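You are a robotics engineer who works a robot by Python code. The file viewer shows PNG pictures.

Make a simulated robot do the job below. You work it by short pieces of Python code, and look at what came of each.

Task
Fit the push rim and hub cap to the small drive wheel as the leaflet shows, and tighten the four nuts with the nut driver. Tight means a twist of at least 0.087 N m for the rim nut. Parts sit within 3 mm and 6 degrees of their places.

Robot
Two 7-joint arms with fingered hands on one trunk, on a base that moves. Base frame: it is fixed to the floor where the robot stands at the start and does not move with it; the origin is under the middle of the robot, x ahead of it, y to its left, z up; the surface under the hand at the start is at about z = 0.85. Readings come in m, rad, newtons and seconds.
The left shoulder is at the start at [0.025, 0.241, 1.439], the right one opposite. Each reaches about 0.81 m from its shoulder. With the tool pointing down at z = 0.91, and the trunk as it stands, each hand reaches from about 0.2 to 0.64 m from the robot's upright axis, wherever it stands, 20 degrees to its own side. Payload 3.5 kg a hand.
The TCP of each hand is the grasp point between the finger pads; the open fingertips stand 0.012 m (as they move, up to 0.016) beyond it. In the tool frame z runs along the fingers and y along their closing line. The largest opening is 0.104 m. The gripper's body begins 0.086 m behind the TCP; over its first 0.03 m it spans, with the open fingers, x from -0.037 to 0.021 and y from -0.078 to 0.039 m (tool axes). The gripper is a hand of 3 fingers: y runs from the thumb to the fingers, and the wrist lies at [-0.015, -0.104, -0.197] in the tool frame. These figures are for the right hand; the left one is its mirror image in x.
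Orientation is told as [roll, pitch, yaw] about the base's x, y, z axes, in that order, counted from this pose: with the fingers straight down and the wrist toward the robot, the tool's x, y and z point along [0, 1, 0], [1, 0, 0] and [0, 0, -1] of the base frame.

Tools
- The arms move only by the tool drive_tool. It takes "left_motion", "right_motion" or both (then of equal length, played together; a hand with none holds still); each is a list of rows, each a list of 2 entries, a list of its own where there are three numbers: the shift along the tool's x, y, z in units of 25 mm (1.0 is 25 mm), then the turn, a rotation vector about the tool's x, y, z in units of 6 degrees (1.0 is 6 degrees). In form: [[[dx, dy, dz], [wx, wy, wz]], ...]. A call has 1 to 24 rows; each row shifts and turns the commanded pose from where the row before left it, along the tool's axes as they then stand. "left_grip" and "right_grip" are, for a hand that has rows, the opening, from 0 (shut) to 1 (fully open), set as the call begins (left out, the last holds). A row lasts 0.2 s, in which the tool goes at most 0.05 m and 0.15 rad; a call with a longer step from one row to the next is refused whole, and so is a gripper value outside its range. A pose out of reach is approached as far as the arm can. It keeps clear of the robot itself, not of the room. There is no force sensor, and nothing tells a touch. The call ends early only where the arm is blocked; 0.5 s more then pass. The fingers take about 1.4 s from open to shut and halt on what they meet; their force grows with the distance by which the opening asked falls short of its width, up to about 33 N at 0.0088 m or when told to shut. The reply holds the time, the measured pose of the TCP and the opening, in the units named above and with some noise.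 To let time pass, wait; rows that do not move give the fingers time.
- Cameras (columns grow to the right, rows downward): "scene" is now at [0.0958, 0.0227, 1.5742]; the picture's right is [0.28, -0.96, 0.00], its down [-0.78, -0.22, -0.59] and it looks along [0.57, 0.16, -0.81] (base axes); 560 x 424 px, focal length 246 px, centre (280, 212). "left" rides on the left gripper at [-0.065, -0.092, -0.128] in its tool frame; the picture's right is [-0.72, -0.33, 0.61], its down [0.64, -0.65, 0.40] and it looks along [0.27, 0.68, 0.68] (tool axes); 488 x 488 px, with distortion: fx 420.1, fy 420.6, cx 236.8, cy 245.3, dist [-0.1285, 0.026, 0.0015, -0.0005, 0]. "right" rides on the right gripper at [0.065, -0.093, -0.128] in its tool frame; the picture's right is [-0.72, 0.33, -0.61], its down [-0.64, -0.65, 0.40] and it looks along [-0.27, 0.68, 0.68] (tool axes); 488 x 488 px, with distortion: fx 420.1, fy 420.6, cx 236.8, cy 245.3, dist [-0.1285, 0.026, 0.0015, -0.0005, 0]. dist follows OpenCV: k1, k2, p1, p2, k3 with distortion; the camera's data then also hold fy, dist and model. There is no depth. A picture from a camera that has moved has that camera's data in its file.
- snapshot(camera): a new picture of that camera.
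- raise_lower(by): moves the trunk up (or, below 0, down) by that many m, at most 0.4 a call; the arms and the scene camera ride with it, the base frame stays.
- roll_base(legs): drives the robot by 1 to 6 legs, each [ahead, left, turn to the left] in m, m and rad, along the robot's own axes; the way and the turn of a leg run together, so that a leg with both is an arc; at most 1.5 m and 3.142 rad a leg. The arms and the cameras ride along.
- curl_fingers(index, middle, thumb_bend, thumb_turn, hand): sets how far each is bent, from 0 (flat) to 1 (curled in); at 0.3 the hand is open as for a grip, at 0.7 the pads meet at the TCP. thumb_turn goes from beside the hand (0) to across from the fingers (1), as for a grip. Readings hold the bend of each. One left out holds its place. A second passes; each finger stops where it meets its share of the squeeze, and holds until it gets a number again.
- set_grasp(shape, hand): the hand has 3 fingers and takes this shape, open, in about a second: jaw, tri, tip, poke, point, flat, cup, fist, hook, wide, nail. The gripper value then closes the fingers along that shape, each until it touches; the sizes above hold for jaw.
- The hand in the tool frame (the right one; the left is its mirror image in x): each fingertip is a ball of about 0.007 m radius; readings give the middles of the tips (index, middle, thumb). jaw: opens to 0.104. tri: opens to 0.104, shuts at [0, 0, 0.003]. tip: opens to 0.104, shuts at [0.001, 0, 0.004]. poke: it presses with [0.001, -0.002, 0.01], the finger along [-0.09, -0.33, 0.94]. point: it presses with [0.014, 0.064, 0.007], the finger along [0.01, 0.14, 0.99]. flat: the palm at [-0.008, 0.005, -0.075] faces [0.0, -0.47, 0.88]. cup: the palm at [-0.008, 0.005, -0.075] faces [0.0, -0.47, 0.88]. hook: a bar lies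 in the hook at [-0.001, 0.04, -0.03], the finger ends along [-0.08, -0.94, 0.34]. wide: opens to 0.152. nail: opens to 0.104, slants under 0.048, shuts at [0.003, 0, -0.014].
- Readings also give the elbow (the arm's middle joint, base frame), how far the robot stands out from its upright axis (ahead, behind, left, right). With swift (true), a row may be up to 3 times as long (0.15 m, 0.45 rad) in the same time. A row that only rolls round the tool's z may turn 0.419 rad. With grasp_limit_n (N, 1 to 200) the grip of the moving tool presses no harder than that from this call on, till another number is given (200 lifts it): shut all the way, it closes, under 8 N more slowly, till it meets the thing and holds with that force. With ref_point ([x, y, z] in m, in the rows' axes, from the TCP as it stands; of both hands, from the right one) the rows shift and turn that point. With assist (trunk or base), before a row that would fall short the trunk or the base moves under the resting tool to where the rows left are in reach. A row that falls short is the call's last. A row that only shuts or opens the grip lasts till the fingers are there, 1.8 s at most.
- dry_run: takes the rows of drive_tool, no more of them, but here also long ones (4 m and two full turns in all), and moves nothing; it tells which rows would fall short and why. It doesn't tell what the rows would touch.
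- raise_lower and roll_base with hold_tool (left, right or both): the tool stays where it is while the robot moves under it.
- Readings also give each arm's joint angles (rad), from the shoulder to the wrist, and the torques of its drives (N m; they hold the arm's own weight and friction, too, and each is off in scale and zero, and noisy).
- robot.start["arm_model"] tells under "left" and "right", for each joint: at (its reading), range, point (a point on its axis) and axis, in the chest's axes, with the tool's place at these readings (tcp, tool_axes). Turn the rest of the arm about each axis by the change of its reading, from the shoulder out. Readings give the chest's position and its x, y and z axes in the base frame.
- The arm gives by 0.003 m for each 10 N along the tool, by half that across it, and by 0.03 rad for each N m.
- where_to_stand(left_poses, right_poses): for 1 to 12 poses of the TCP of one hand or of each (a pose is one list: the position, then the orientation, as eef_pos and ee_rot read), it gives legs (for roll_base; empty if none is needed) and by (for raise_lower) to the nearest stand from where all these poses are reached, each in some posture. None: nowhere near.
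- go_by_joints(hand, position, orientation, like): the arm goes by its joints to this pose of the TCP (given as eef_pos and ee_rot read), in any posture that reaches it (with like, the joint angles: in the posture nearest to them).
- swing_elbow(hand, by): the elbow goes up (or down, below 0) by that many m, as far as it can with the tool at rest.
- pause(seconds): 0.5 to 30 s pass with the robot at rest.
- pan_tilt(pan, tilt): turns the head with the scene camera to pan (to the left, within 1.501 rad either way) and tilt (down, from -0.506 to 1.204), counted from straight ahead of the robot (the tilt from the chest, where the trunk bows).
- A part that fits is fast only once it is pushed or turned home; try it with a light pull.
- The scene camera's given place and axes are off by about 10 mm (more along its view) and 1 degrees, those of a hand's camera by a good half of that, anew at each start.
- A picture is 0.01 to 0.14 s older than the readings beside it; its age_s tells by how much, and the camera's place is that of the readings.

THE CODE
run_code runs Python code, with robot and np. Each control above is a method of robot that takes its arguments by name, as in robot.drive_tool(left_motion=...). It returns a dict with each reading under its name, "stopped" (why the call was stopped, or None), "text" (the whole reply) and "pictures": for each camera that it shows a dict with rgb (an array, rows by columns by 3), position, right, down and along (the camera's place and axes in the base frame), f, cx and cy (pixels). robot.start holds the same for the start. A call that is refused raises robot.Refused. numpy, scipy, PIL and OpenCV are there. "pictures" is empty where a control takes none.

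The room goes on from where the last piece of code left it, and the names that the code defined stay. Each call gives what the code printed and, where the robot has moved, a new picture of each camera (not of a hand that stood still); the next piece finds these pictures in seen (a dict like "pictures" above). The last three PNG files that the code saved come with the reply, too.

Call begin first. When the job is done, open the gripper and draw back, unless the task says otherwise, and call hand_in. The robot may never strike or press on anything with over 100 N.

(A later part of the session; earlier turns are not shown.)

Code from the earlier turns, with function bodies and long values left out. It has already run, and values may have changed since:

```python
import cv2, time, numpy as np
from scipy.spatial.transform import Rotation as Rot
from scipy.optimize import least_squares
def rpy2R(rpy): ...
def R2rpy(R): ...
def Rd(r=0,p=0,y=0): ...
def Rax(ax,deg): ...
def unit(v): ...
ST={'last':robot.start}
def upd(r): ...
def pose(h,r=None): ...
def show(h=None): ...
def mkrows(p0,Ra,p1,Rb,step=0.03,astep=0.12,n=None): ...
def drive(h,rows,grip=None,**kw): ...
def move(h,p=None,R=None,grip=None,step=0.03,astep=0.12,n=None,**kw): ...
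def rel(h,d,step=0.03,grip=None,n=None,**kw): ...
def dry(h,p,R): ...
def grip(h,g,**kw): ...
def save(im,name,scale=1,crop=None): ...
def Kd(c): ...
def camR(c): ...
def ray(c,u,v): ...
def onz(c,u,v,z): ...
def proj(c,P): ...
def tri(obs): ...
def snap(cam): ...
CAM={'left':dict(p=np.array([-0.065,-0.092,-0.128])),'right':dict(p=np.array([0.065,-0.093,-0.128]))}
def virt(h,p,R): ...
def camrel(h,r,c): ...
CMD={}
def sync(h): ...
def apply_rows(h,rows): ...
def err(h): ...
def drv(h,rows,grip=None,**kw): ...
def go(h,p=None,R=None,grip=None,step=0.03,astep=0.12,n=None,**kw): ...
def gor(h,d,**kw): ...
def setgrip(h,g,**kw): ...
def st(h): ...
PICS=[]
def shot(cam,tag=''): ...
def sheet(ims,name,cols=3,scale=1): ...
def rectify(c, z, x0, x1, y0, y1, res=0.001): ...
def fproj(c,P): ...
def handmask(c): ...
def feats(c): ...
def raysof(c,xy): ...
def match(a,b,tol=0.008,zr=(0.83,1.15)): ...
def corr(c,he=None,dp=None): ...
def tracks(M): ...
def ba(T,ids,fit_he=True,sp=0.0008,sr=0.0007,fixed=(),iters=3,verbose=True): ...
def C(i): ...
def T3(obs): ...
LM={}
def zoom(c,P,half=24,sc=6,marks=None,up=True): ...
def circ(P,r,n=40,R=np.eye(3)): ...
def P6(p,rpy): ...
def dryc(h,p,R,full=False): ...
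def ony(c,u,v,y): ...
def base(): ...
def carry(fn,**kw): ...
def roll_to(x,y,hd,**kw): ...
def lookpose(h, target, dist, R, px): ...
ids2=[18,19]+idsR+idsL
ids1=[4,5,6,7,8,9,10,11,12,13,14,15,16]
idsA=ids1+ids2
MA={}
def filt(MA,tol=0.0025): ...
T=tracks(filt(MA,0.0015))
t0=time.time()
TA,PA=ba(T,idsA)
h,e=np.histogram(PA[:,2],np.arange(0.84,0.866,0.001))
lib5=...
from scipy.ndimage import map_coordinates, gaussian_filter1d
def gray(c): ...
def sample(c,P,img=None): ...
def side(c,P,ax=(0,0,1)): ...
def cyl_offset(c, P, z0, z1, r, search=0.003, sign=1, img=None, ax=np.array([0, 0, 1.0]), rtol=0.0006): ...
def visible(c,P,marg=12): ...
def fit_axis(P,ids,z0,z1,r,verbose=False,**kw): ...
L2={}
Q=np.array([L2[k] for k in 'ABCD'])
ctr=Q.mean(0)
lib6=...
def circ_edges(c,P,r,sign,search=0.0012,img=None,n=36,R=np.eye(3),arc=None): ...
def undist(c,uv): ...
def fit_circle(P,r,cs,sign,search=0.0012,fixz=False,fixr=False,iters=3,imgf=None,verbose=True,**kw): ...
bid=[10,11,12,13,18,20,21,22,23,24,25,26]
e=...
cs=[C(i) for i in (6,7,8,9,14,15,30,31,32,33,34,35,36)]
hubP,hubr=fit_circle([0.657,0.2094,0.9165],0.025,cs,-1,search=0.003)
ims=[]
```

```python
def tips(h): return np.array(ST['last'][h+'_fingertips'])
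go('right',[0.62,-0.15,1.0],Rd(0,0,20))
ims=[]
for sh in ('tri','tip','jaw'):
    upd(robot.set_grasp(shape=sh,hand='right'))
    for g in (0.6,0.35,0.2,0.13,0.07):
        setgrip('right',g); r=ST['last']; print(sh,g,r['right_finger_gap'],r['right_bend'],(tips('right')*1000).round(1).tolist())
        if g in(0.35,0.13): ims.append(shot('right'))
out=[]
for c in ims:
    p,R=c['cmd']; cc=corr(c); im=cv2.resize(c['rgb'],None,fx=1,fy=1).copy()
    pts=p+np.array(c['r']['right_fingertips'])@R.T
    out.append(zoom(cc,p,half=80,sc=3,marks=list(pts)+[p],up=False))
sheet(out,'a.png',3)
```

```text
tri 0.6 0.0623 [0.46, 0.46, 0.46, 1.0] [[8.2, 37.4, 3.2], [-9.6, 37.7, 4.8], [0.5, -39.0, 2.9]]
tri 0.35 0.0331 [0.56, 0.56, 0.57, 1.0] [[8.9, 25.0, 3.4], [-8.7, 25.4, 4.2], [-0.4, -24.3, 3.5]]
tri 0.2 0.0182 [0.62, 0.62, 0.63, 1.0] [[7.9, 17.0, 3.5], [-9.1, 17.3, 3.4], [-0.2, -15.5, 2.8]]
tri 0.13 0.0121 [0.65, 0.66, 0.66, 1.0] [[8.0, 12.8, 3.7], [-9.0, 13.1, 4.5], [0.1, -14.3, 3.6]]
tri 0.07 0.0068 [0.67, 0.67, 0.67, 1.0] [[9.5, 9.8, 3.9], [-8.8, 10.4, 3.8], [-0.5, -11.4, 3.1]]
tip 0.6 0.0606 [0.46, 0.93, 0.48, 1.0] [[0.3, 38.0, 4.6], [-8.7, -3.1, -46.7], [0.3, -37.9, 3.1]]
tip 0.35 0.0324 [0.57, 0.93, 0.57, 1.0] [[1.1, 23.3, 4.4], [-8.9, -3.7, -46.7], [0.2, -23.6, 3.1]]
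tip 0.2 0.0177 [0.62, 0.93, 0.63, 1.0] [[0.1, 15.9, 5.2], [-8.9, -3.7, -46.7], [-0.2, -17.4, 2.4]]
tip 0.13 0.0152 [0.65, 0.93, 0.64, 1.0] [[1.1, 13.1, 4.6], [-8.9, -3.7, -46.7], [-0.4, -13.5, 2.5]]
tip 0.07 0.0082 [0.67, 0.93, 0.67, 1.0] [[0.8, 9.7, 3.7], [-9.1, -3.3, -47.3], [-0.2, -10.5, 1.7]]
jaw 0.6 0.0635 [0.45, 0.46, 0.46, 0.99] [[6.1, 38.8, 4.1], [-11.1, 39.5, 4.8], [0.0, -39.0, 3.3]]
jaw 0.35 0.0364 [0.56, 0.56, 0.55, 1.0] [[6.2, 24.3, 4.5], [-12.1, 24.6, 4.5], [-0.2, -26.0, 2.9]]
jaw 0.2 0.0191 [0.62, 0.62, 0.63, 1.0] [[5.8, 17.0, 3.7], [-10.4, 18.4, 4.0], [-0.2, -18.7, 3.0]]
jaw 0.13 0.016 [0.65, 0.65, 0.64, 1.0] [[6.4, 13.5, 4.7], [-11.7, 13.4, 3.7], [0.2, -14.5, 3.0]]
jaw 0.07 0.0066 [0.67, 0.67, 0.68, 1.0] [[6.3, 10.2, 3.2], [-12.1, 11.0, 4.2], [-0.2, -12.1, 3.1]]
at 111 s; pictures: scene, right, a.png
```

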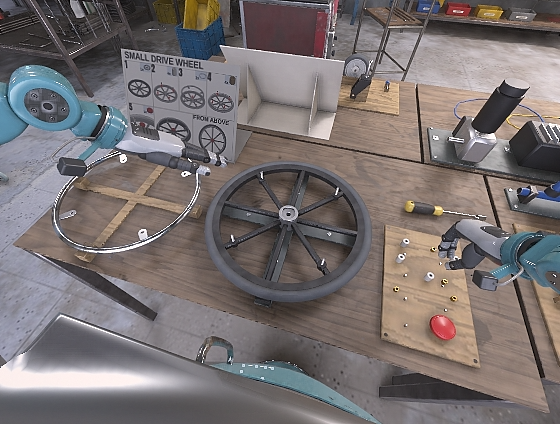

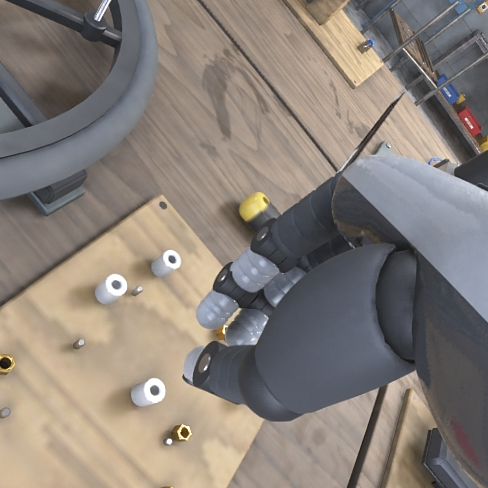

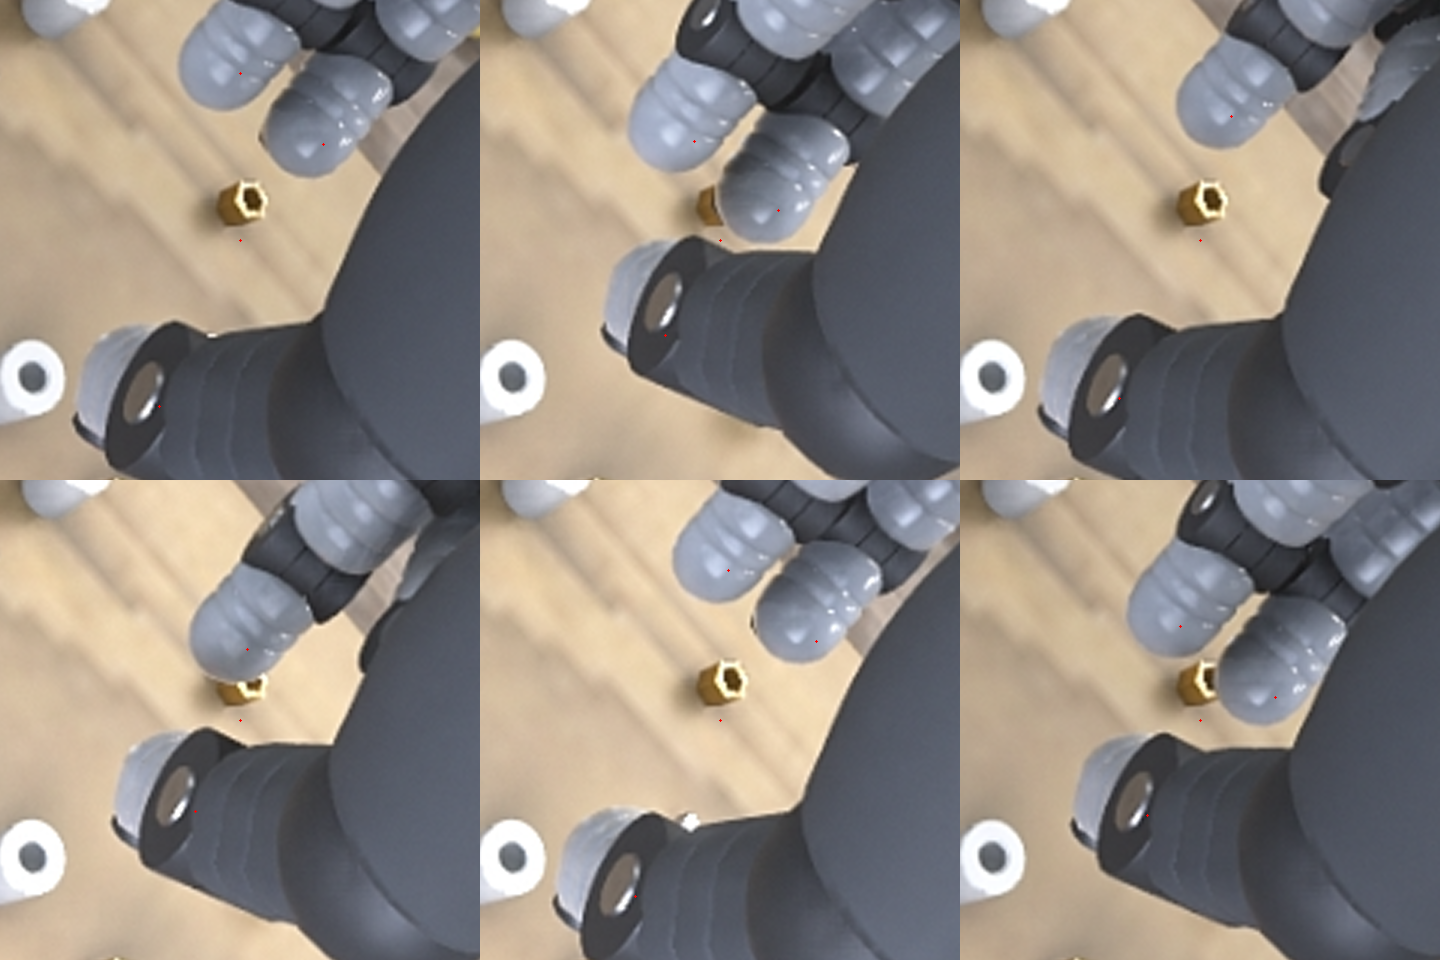

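```python
lib7=r'''
def build_map(T,P):
    MP=[];MD=[]
    for t,p in zip(T,P):
        if not(0.84<p[2]<1.15): continue
        for i,xy in t:
            c=PICS[i]
            for a in np.where(np.abs(c['xy']-xy).sum(1)<1e-7)[0]: MP.append(p);MD.append(c['de'][a])
    return np.array(MP),np.array(MD)
def loc(c,verbose=False,rad=7):
    feats(c); c['dp']=np.zeros(6); cc=corr(c)
    uv,ok=fproj(cc,MAPP); ok&=(uv>0).all(1)&(uv<488).all(1)
    P=MAPP[ok];D=MAPD[ok];uv=uv[ok]
    if len(P)<5 or len(c['kp'])<5: c['nloc']=0; return corr(c)
    dd=np.sqrt(np.maximum(2-2*c['de']@D.T,0)); near=np.linalg.norm(c['kp'][:,None]-uv[None],axis=2)<rad
    dd[~near]=9; j=dd.argmin(1); g=dd.min(1)<0.42; P=P[j[g]]; xy=c['xy'][g]
    sig=np.array([0.0008]*3+[0.0007]*3); cb={k:c[k] for k in('cam','position','right','down','along')}
    def res(x):
        o=corr(cb,dp=x); Q=(P-o['position'])@camR(o); return (Q[:,:2]/Q[:,2:]-xy)*420
    def f(x):
        r=res(x)/0.7; n2=(r**2).sum(1,keepdims=True); return np.r_[(r*np.sqrt(2*np.log1p(n2/2)/(n2+1e-12))).ravel(),x/sig]
    x=least_squares(f,np.zeros(6),x_scale=sig).x; c['dp']=x; e=np.linalg.norm(res(x),axis=1); c['nloc']=int((e<1).sum())
    if verbose: print('loc',c['cam'],c['id'],'n',c['nloc'],'of',len(e),'dp',(x*1e3).round(2))
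    return corr(c)
def tcp_of(cc):
    h=cc['cam']; R=camR(cc)@TC[h][1].T; return cc['position']-R@TC[h][0],R
def look(h,verbose=True,fix=True):
    c=shot(h); cc=loc(c); p,R=tcp_of(cc); pc,Rc=CMD[h]
    if c['nloc']<12:
        p=(p+pose(h)[0])/2; p=pc+0.6*(p-pc)
    if verbose: print('look',h,c['id'],'n',c['nloc'],'true-cmd mm',((p-pc)*1e3).round(2),'deg',np.degrees(Rot.from_matrix(R@Rc.T).as_rotvec()).round(2))
    if fix: CMD[h]=(p,R)
    cc['tcp']=(p,R)
    return cc
'''
open('lib7.py','w').write(lib7); exec(lib7)
MAPP,MAPD=build_map(TA,PA); print(MAPP.shape)
TC={}
for h in ('left','right'):
    ps=[];rs=[]
    for c in PICS:
        if c['cam']!=h: continue
        p,R=pose(h,c['r']); cc=corr(c,dp=np.zeros(6)); ps.append(R.T@(cc['position']-p)); rs.append(R.T@camR(cc))
    TC[h]=(np.mean(ps,0),Rot.from_matrix(np.array(rs)).mean().as_matrix()); print(h,TC[h][0],np.std(ps,0),len(ps))
    CAM[h]['p'],CAM[h]['R']=TC[h]
out=[]
for c in ims:
    cc=loc(c,True); p,R=tcp_of(cc); print(((p-c['cmd'][0])*1e3).round(2))
    pts=p+np.array(c['r']['right_fingertips'])@R.T
    vd=lambda q:np.linalg.svd((q-cc['position'])[None])[2][[1,2,0]].T
    out.append(zoom(cc,p,half=80,sc=3,marks=[circ(q,0.007,R=vd(q)) for q in pts]+[p],up=False))
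sheet(out,'a.png',3)
```

```text
(6444, 3)
left [-0.0654 -0.0891 -0.1281] [0.0009 0.0012 0.0007] 20
right [ 0.0643 -0.0892 -0.1356] [0.0007 0.0006 0.001 ] 22
loc right 37 n 130 of 162 dp [-0.34 -0.97  0.67 -0.2  -0.75 -0.44]
[ 0.63  1.22 -1.17]
loc right 38 n 128 of 165 dp [-0.37 -0.95  0.76 -0.19 -0.71 -0.34]
[ 0.59  1.25 -1.09]
loc right 39 n 120 of 156 dp [-0.37 -0.97  0.68 -0.19 -0.81 -0.4 ]
[ 0.61  1.23 -1.16]
loc right 40 n 125 of 167 dp [-0.35 -1.03  0.81 -0.24 -0.66 -0.11]
[ 0.62  1.19 -1.04]
loc right 41 n 129 of 167 dp [-0.34 -0.99  0.83 -0.18 -0.58 -0.24]
[ 0.62  1.22 -1.03]
loc right 42 n 122 of 156 dp [-0.37 -0.98  0.67 -0.12 -0.83 -0.36]
[ 0.61  1.22 -1.17]
at 111 s; pictures: a.png
```

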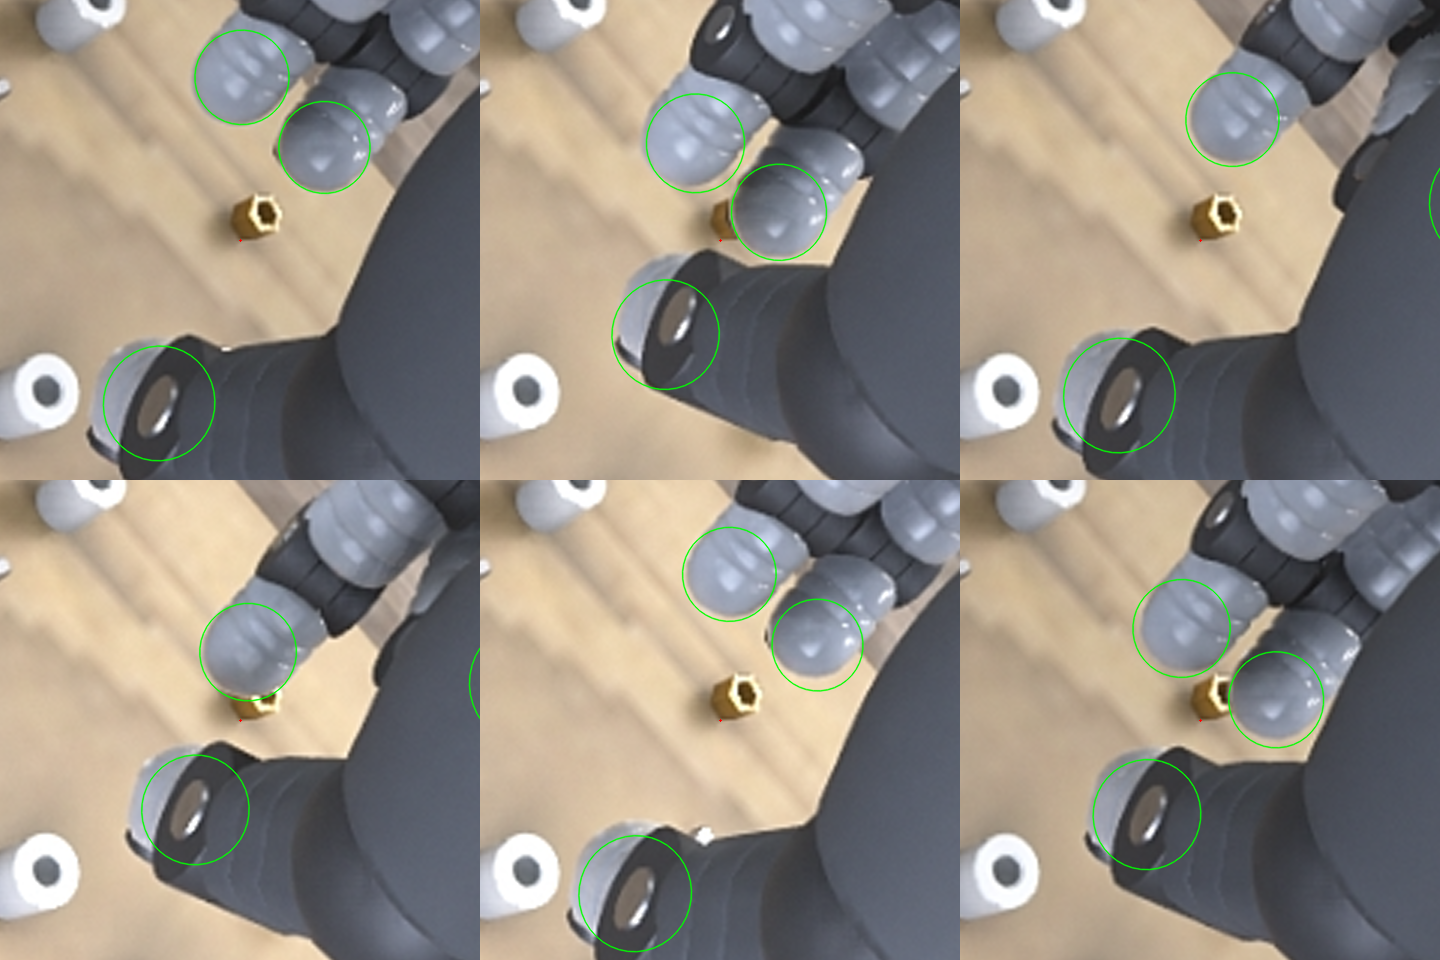

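```python
PIN={}
for k,obs in dict(p1=[(21,576-488,287),(22,1082-976,261),(23,135,721-488),(24,678-488,717-488)],p2=[(21,707-488,286),(22,1214-976,311),(23,226,827-488),(24,706-488,858-488)],p3=[(21,595-488,410),(22,1042-976,352),(23,75,762-488),(24,591-488,711-488)],p4=[(21,732-488,378),(22,1185-976,403),(23,190,888-488),(24,616-488,875-488)]).items():
    PIN[k],e=T3(obs); print(k,PIN[k],(e*1e3).round(1))
upd(robot.set_grasp(shape='tri',hand='right'))
def tcp_for(P,R,off): return np.array(P)-R@np.array(off)
R=Rd(0,0,10); G=np.r_[L2['s3'][:2],0.8745]; pg=tcp_for(G,R,[-0.0003,0.0008,0.0036])
go('right',pg+[0,0,0.05],R,grip=0.33); look('right')
go('right',pg+[0,0,0.018],R); cc=look('right')
go('right',pg,R,step=0.01); cc=look('right'); st('right')
def handview(cc,extra=[],half=80,sc=4):
    p,R=cc['tcp']; return zoom(cc,p,half=half,sc=sc,marks=[p]+list(extra),up=False)
save(handview(cc,[circ(L2['s3'],0.008)]),'a.png')
```

```text
p1 [ 0.6882 -0.1098  0.8682] [0.7 0.3 0.3 0.4]
p2 [ 0.7    -0.1989  0.8625] [0.5 0.2 0.4 0. ]
p3 [ 0.6288 -0.1176  0.868 ] [0.2 0.5 0.2 0.5]
p4 [ 0.6408 -0.2064  0.8639] [0.5 0.7 0.2 0.6]
look right 43 n 78 true-cmd mm [-1.    2.31 -2.62] deg [-0.18 -0.11  0.03]
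look right 44 n 61 true-cmd mm [ 1.74 -0.67  1.56] deg [-0.1  -0.08  0.04]
look right 45 n 47 true-cmd mm [-2.13 -0.58  0.23] deg [0.19 0.06 0.05]
right cmd [ 0.6429 -0.1709  0.8783] [ 0.2  0.  10. ] err mm [ 1.1  0.1 -1.4] deg [0.13 0.12 0.04] gap 0.0335 t 115.1
at 115 s; pictures: scene, right, a.png
```

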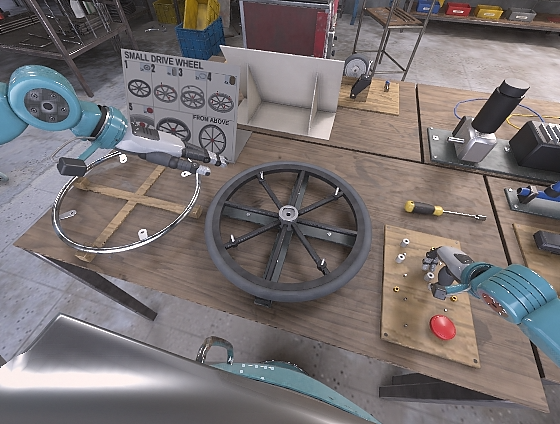

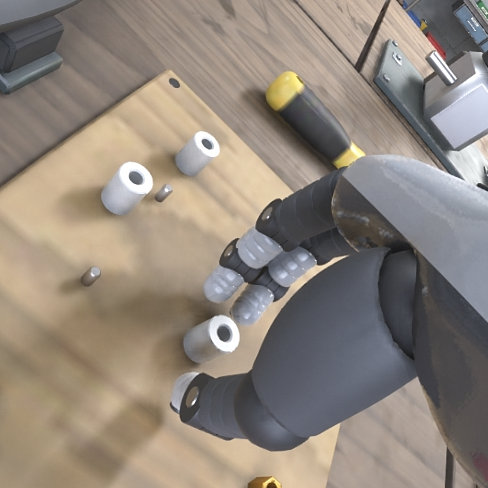

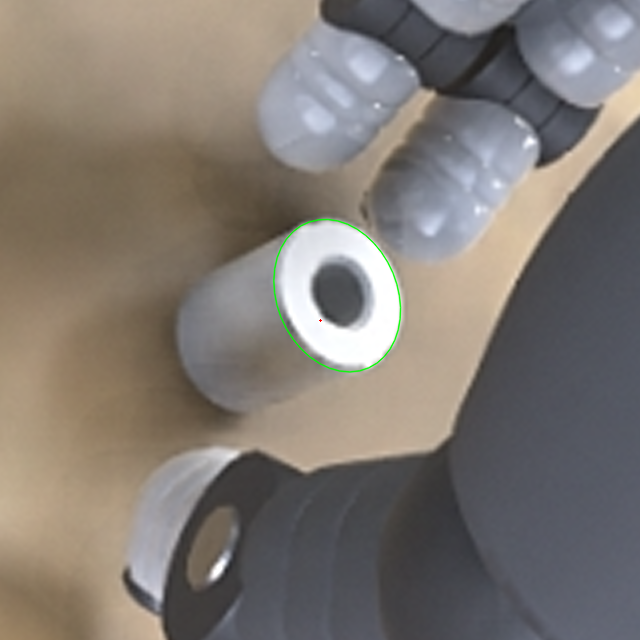

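```python
p0=CMD['right'][0].copy()
def probe(h,d):
    pb=CMD[h][0].copy(); gor(h,d); cc=look(h,verbose=False); print('asked',(np.array(d)*1e3).round(1),'moved',((CMD[h][0]-pb)*1e3).round(2),'abs',((CMD[h][0]-p0)*1e3).round(2),'n',cc['nloc'],'t',ST['last']['time_s'])
for d in [(0,0,0),(0.001,0,0),(0.001,0,0),(0.001,0,0),(0,0,0),(-0.001,0,0),(-0.001,0,0),(0,0.001,0),(0,0.001,0),(0,-0.001,0),(0,-0.001,0),(0,0,0.001),(0,0,0.001),(0,0,-0.001),(0,0,-0.001)]: probe('right',d)
```

```text
asked [0. 0. 0.] moved [-0.37 -0.05  0.18] abs [-0.37 -0.05  0.18] n 42 t 115.4
asked [1. 0. 0.] moved [ 1.15 -0.49 -0.09] abs [ 0.78 -0.54  0.09] n 46 t 115.8
asked [1. 0. 0.] moved [ 1.13  0.47 -0.03] abs [ 1.91 -0.07  0.06] n 44 t 116.2
asked [1. 0. 0.] moved [ 1.52 -0.44 -0.49] abs [ 3.43 -0.51 -0.43] n 47 t 116.6
asked [0. 0. 0.] moved [ 0.13  0.05 -0.  ] abs [ 3.56 -0.46 -0.43] n 39 t 116.9
asked [-1.  0.  0.] moved [-1.61  0.91  0.48] abs [1.95 0.46 0.05] n 53 t 117.4
asked [-1.  0.  0.] moved [-1.06 -0.67 -1.08] abs [ 0.89 -0.21 -1.03] n 42 t 117.9
asked [0. 1. 0.] moved [-0.56  0.65  0.87] abs [ 0.33  0.44 -0.16] n 39 t 118.3
asked [0. 1. 0.] moved [ 0.98  1.88 -0.07] abs [ 1.31  2.32 -0.22] n 37 t 118.7
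asked [ 0. -1.  0.] moved [-0.02 -1.14  0.38] abs [1.29 1.18 0.16] n 41 t 119.2
asked [ 0. -1.  0.] moved [-0.4  -1.38 -1.23] abs [ 0.89 -0.2  -1.07] n 46 t 119.6
asked [0. 0. 1.] moved [-0.12 -0.43  0.83] abs [ 0.77 -0.63 -0.24] n 49 t 120.1
asked [0. 0. 1.] moved [1.41 0.34 0.65] abs [ 2.18 -0.29  0.41] n 43 t 120.5
asked [ 0.  0. -1.] moved [-0.42 -0.06  0.05] abs [ 1.75 -0.35  0.46] n 40 t 121.1
asked [ 0.  0. -1.] moved [-0.06  0.03 -0.34] abs [ 1.7  -0.32  0.12] n 48 t 121.4
at 121 s; pictures: scene
```

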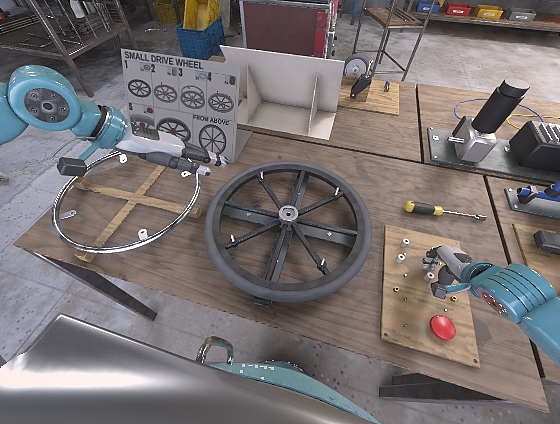

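```python
lib8=r'''
def look(h,verbose=True,gain=0.5):
    c=shot(h); cc=loc(c); p,R=tcp_of(cc); pc,Rc=CMD[h]
    if c['nloc']<12: p=(p+pose(h)[0])/2; gain*=0.7
    rv=Rot.from_matrix(R@Rc.T).as_rotvec()
    if verbose: print('look',h,c['id'],'n',c['nloc'],'true',p,'true-cmd mm',((p-pc)*1e3).round(2),'deg',np.degrees(rv).round(2))
    CMD[h]=(pc+gain*(p-pc),Rot.from_rotvec(gain*rv).as_matrix()@Rc)
    cc['tcp']=(p,R); c['tcp']=(p,R)
    return cc
def settle(h,p,R,tol=0.0007,n=4,verbose=False):
    for i in range(n):
        go(h,p,R,step=0.01); cc=look(h,verbose)
        e=cc['tcp'][0]-p
        if np.linalg.norm(e)<tol: break
    print('settled',h,'tries',i+1,'err mm',(e*1e3).round(2),'n',cc['nloc']); return cc
def fing(h):
    r=ST['last']; print(h,'gap',r[h+'_finger_gap'],'bend',r[h+'_bend'],'tips',(tips(h)*1e3).round(1).tolist())
'''
open('lib8.py','w').write(lib8); exec(lib8)
cc=settle('right',pg,R)
setgrip('right',0.0,grasp_limit_n=8); fing('right'); a=look('right',gain=0)
gor('right',[0,0,0.03],step=0.01); fing('right'); b=look('right')
sheet([handview(a,[circ(L2['s3'],0.008)]),handview(b)],'a.png',2)
```

```text
settled right tries 2 err mm [-0.13 -0.15 -0.63] n 46
right gap 0.0077 bend [0.7, 0.67, 0.65, 1.0] tips [[8.4, 6.7, 4.0], [-8.3, 10.0, 3.1], [0.4, -12.5, 2.7]]
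look right 63 n 50 true [ 0.6454 -0.1703  0.8772] true-cmd mm [ 0.42  0.02 -0.59] deg [ 0.    0.11 -0.11]
right gap 0.0071 bend [0.7, 0.67, 0.66, 1.0] tips [[8.4, 6.7, 4.0], [-8.3, 10.0, 3.1], [0.4, -12.5, 2.7]]
look right 64 n 67 true [ 0.6455 -0.1703  0.9085] true-cmd mm [0.5  0.07 0.7 ] deg [-0.02  0.14 -0.14]
at 126 s; pictures: scene, right, a.png
```

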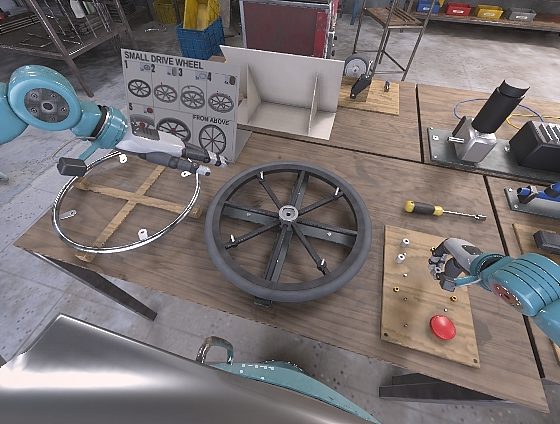

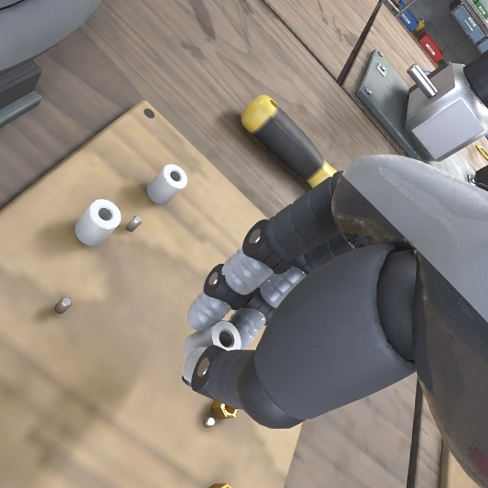

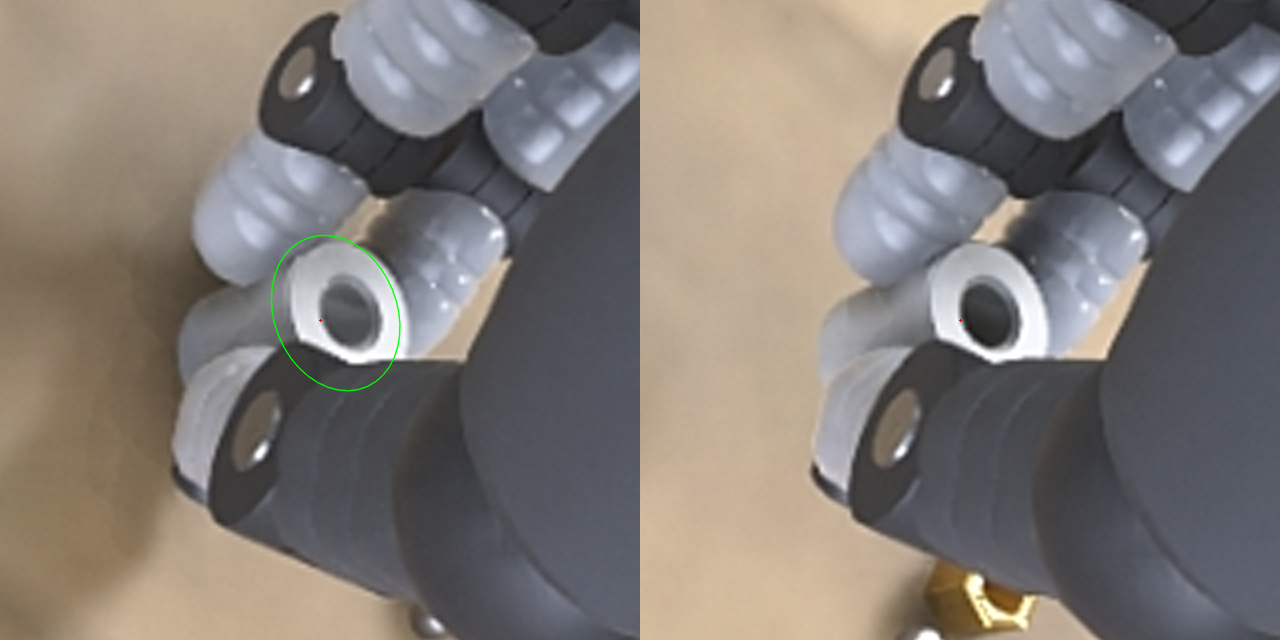

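```python
WC=np.array([0.657,0.2094]); STUD={k:np.r_[WC+0.162*np.array([np.cos(np.radians(a)),np.sin(np.radians(a))]),0.931] for k,a in zip('CDAB',52.45+90*np.arange(4))}
print(STUD)
upd(robot.set_grasp(shape='fist',hand='left'))
def observer(P,az,pitch=-22,dist=0.28,px=(350,230),h='left',roll=0):
    R=Rd(roll,pitch,az-5 if h=='left' else az+5); return lookpose(h,P,dist,R,px),R
pl,Rl=observer(STUD['A']+[0,0,0.01],-75); print(pl,dryc('left',pl,Rl))
gor('right',[0,0,0.08])
Rr=Rd(0,0,20); go('right',STUD['A']+[0,0,0.05],Rr)
go('left',pl+[0,0.03,0.03],Rl); go('left',pl,Rl)
look('right'); go('right',STUD['A']+[0,0,0.026],Rr)
cr=look('right'); cl=look('left')
save(np.hstack([zoom(cr,STUD['A']+[0,0,0.005],half=70,sc=5,marks=[circ(STUD['A'],0.002)]),zoom(cl,STUD['A']+[0,0,0.01],half=50,sc=7,marks=[circ(STUD['A'],0.002)])]),'a.png')
```

```text
{'C': array([0.7557, 0.3378, 0.931 ]), 'D': array([0.5286, 0.3081, 0.931 ]), 'A': array([0.5583, 0.081 , 0.931 ]), 'B': array([0.7854, 0.1107, 0.931 ])}
[0.5881 0.1962 1.0008] every row is in reach
note: pose error left [ 1.7835 -3.5998 -3.0907] [ 0.2437  0.2589 -0.1275]
look right 65 n 9 true [0.5569 0.0806 0.9795] true-cmd mm [-1.41 -0.37 -1.49] deg [0.21 0.02 0.39]
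look right 66 n 10 true [0.557  0.0816 0.9578] true-cmd mm [-1.26  0.68  0.81] deg [-0.01 -0.1   0.09]
look left 67 n 41 true [0.5888 0.1959 0.9971] true-cmd mm [ 0.65 -0.27 -3.66] deg [0.29 0.27 0.11]
at 133 s; pictures: scene, right, left, a.png
```

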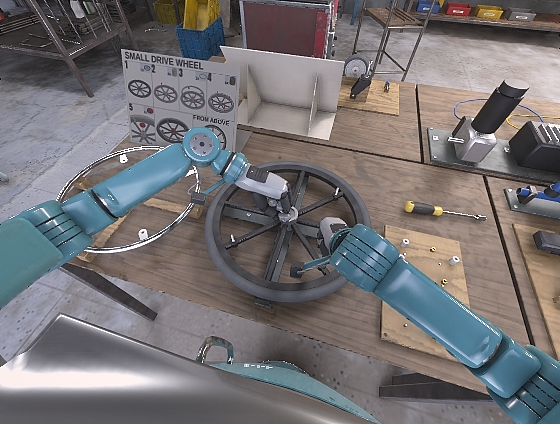

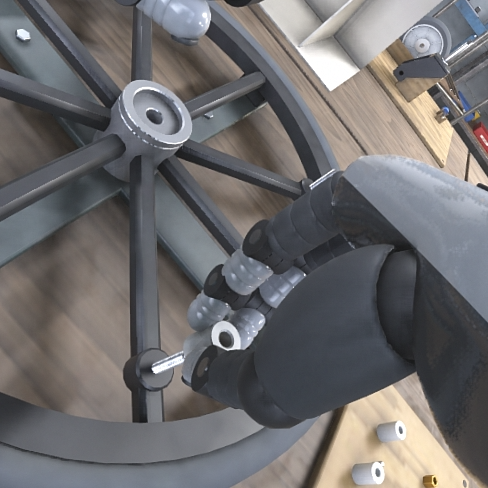

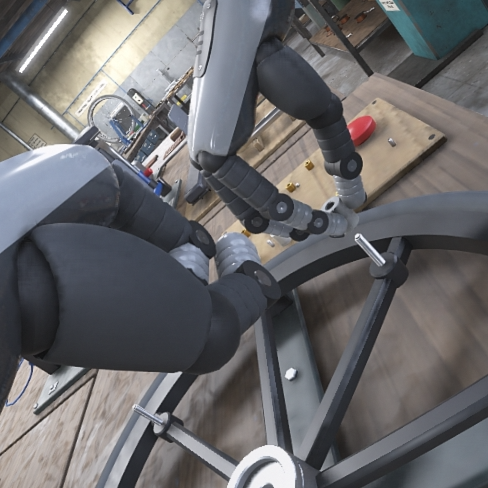

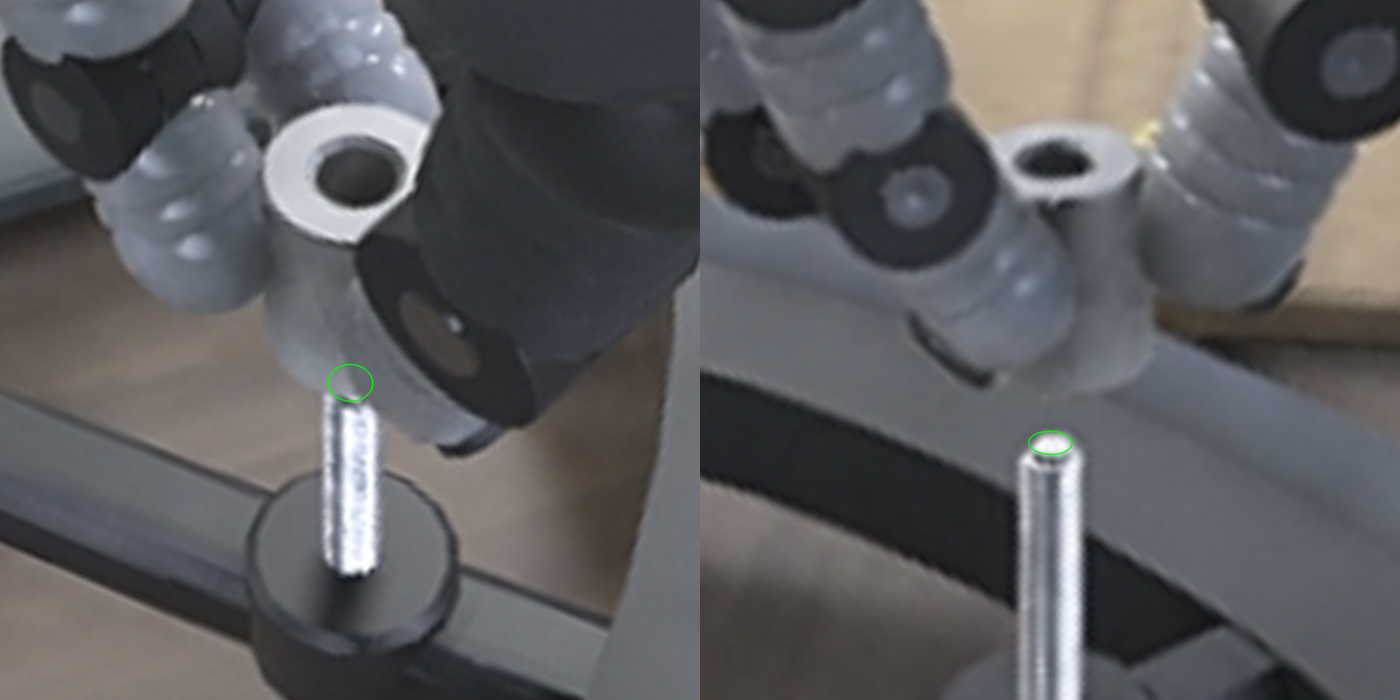

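```python
def unzoom(c,P,half,sc,x,y,up=True):
    zoom(c,P,half=half,sc=sc,up=up); A=cv2.invertAffineTransform(c['_A']); return A@np.array([x,y,1.])
def frame(ax):
    z=unit(ax); x=unit(np.cross([0,1,0],z)); return np.array([x,np.cross(z,x),z]).T
def cylmarks(c,B,T,r,rin=None):
    ax=unit(T-B); F=frame(ax); n=side(c,T,ax)
    m=[circ(B,r,R=F),circ(T,r,R=F),np.array([B+n*r,T+n*r]),np.array([B-n*r,T-n*r])]
    if rin: m.append(circ(T,rin,R=F))
    return m
def studfix(c,k,z0=-0.022,z1=-0.008):
    o,rr,sc,n=cyl_offset(c,STUD[k],z0,z1,0.003); c['position']=c['position']-o*n; print('stud offset',c['cam'],round(o*1e3,2),'r',round(rr*1e3,2)); return o
studfix(cr,'A'); studfix(cl,'A')
A=STUD['A']
Tp,e=tri([(cr,*unzoom(cr,A+[0,0,0.005],70,5,358,176)),(cl,*unzoom(cl,A+[0,0,0.01],50,7,352,160))]); print('top',Tp,(Tp-A)*1e3,e*1e3)
B=Tp+[-0.0012,0,-0.02]
save(np.hstack([zoom(cr,A+[0,0,0.012],half=50,sc=7,marks=cylmarks(cr,B,Tp,0.008,0.00325)),zoom(cl,A+[0,0,0.015],half=35,sc=10,marks=cylmarks(cl,B,Tp,0.008,0.00325))]),'a.png')
```

```text
stud offset right -0.05 r 2.45
stud offset left -0.0 r 2.9
top [0.5581 0.0803 0.9602] [-0.158  -0.6381 29.2369] [0.1408 0.1408]
at 133 s; pictures: a.png
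```

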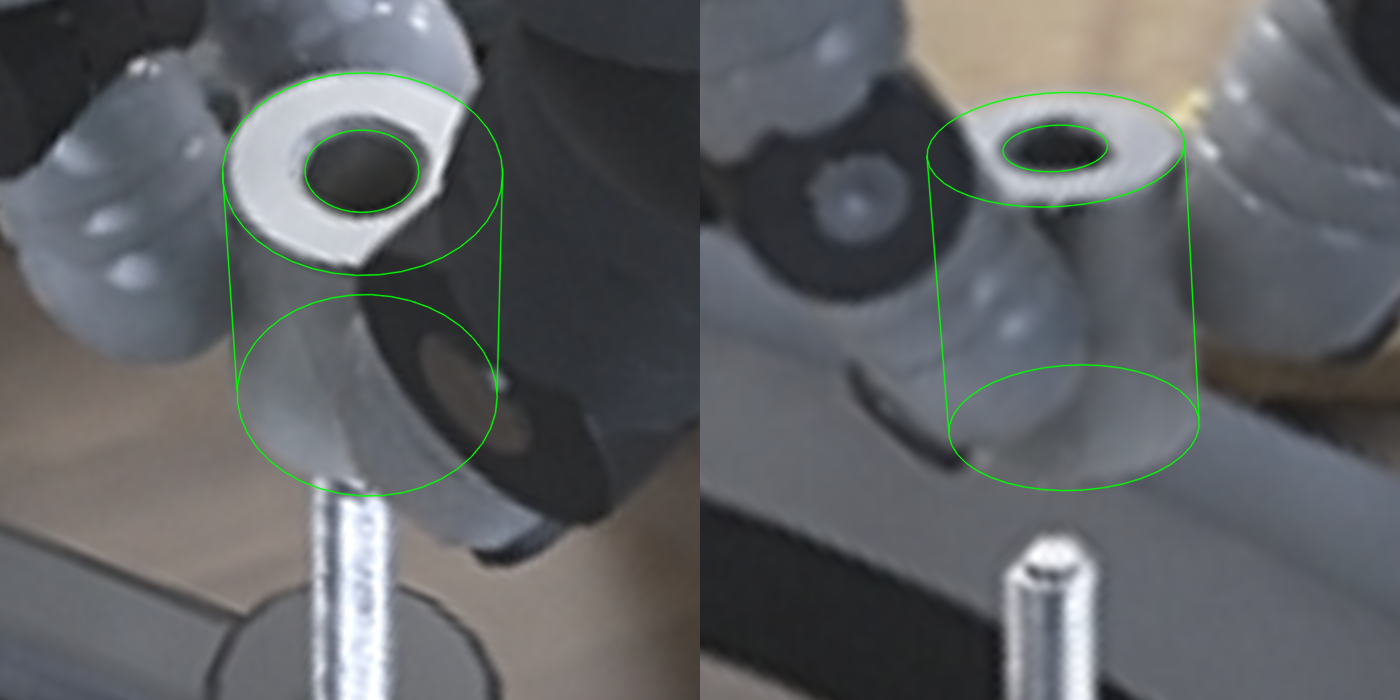

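```python
def align_rot(a,b):
    a,b=unit(a),unit(b); v=np.cross(a,b); s_=np.linalg.norm(v)
    return np.eye(3) if s_<1e-9 else Rot.from_rotvec(v/s_*np.arctan2(s_,a@b)).as_matrix()
B=Tp+[-0.0012,0.0002,-0.02]
p,R=tcp_of(cr); PART=dict(B=R.T@(B-p),T=R.T@(Tp-p)); print(PART)
Rr=align_rot(Tp-B,[0,0,1])@R; print(np.degrees(R2rpy(Rr)))
def part_go(k,hgt,**kw): return go('right',STUD[k]+[0,0,hgt]-Rr@PART['B'],Rr,step=0.01,**kw)
def stereo_part(k,r_in=0.00325,gain=0.6,show=True,r_out=0.008):
    cr=look('right',False,gain=0); cl=look('left',False,gain=0)
    for c in (cr,cl): o,rr,sc,n=cyl_offset(c,STUD[k],*SZ,0.003,search=0.002); c['position']=c['position']-o*n
    p,R=tcp_of(cr); T0=p+R@PART['T']
    T1,_=fit_circle(T0,r_in,[cr,cl],1,search=0.0016,fixr=True,verbose=False)
    B1=T1+R@(PART['B']-PART['T'])
    print('bottom-stud mm',((B1-STUD[k])*1e3).round(2),'top vs rigid',((T1-T0)*1e3).round(2),'n',cr['nloc'],cl['nloc'])
    pt=T1-R@PART['T']; pc,Rc=CMD['right']; CMD['right']=(pc+gain*(pt-pc),Rc)
    if show:
        M_=(STUD[k]+T1)/2
        save(np.hstack([zoom(cr,M_,half=50,sc=7,marks=cylmarks(cr,B1,T1,r_out,r_in)),zoom(cl,M_,half=35,sc=10,marks=cylmarks(cl,B1,T1,r_out,r_in))]),'a.png')
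    return B1-STUD[k],cr,cl
SZ=(-0.022,-0.010)
part_go('A',0.003); e,cr,cl=stereo_part('A')
```

```text
{'B': array([-0.0006, -0.0008,  0.0171]), 'T': array([-0.0012,  0.0003, -0.0029])}
[-1.7621 -3.1205 20.1339]
bottom-stud mm [-0.1  -0.02  2.44] top vs rigid [ 0.25 -0.16 -0.59] n 7 50
at 134 s; pictures: scene, right, a.png
```

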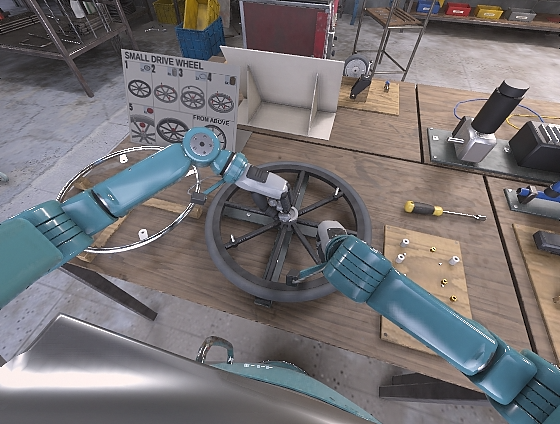

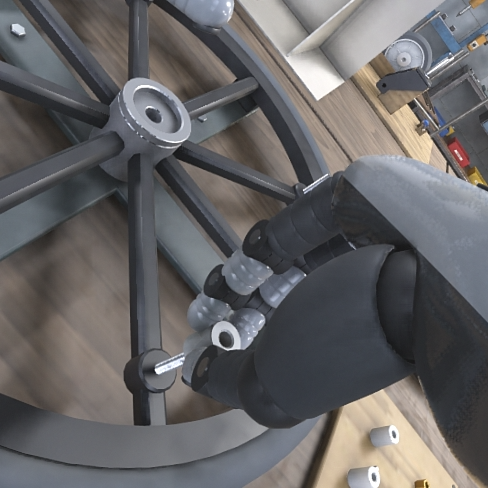

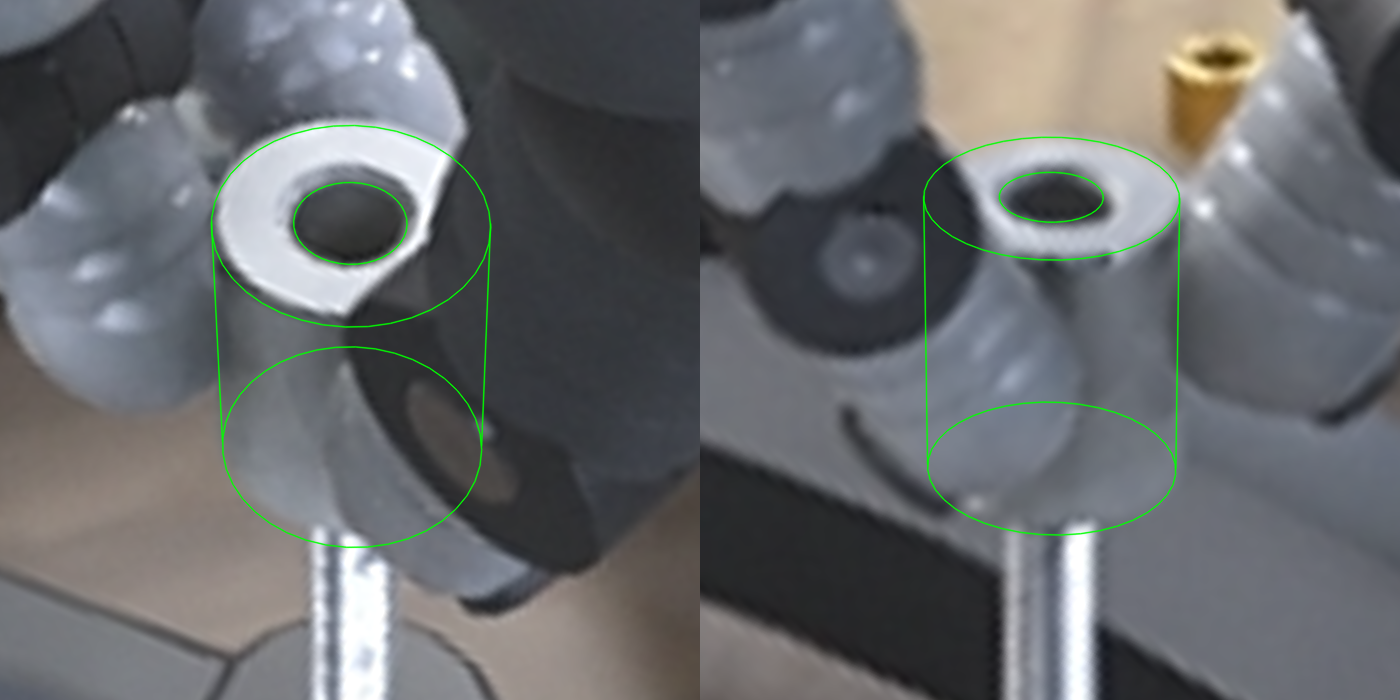

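```python
part_go('A',-0.005,n=3); SZ=(-0.026,-0.018); e,cr,cl=stereo_part('A',gain=0.3); fing('right')
```

```text
bottom-stud mm [ 0.18 -0.12 -4.27] top vs rigid [ 0.48 -0.29 -0.76] n 2 47
right gap 0.0069 bend [0.7, 0.68, 0.66, 1.0] tips [[8.4, 6.7, 4.0], [-8.3, 10.0, 3.1], [0.4, -12.5, 2.7]]
at 135 s; pictures: scene, right, a.png
```

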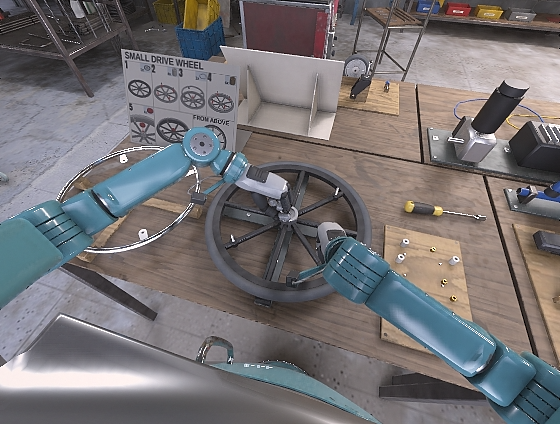

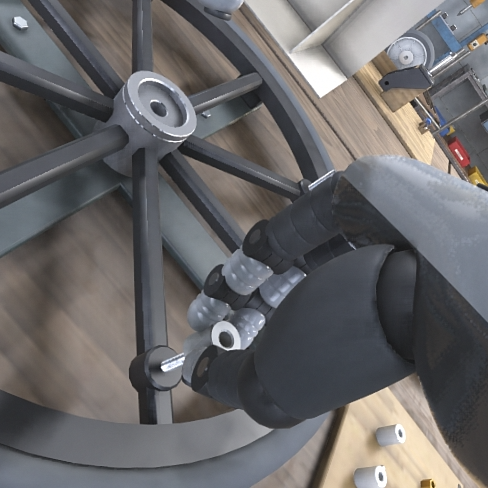

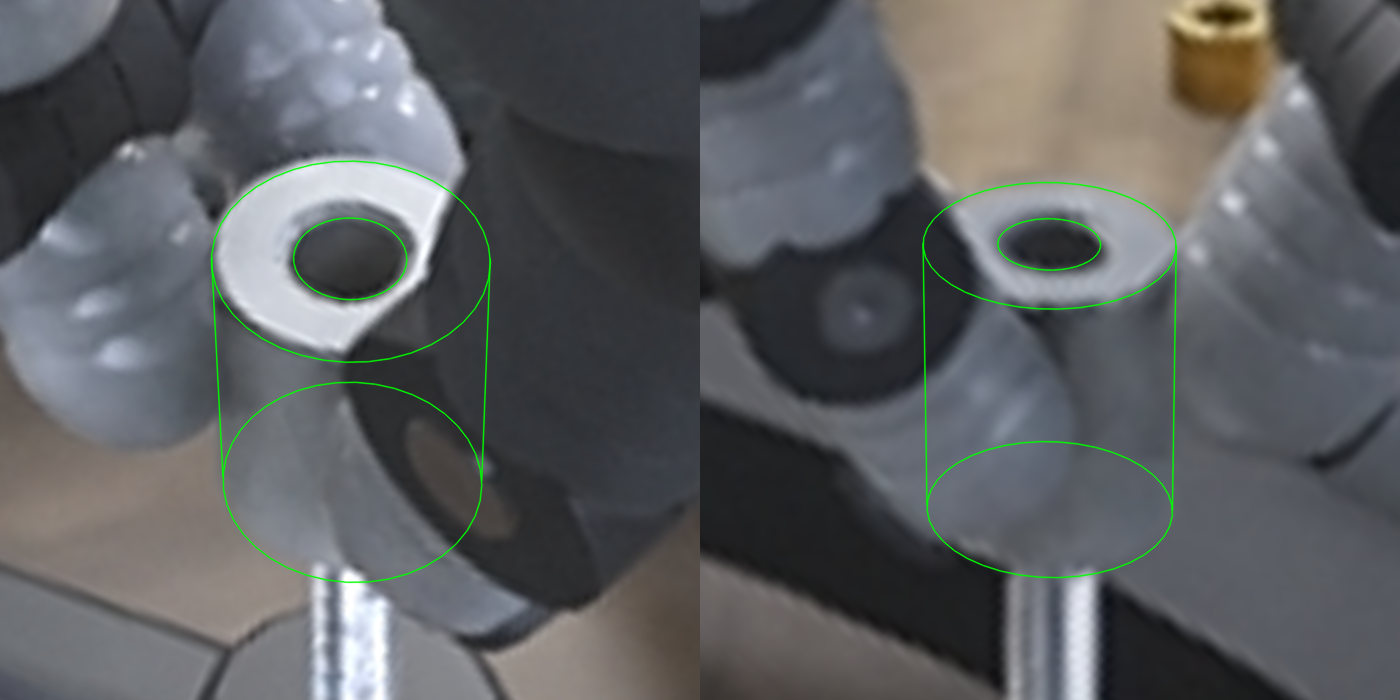

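```python
part_go('A',-0.028,n=8); a=look('left',False); fing('right'); st('right')
setgrip('right',0.25); gor('right',[0,0,0.05],step=0.015); b=look('left',False); c=look('right')
M_=STUD['A']-[0,0,0.015]; Bt=STUD['A']-[0,0,0.030]
save(np.hstack([zoom(x,M_,half=40,sc=6,marks=cylmarks(x,Bt,Bt+[0,0,0.02],0.008)) for x in (a,b,c)]),'a.png')
```

```text
right gap 0.0069 bend [0.7, 0.68, 0.66, 1.0] tips [[8.4, 6.7, 4.0], [-8.3, 10.0, 3.1], [0.4, -12.5, 2.7]]
right cmd [0.5577 0.0819 0.9201] [-1.8 -3.1 20.1] err mm [-0.5  1.4  0.8] deg [-0.3   0.1  -0.09] gap 0.0069 t 136.9
look right 74 n 5 true [0.559  0.083  0.9703] true-cmd mm [1.29 1.   0.27] deg [-0.27 -0.02 -0.07]
at 140 s; pictures: scene, right, a.png
```

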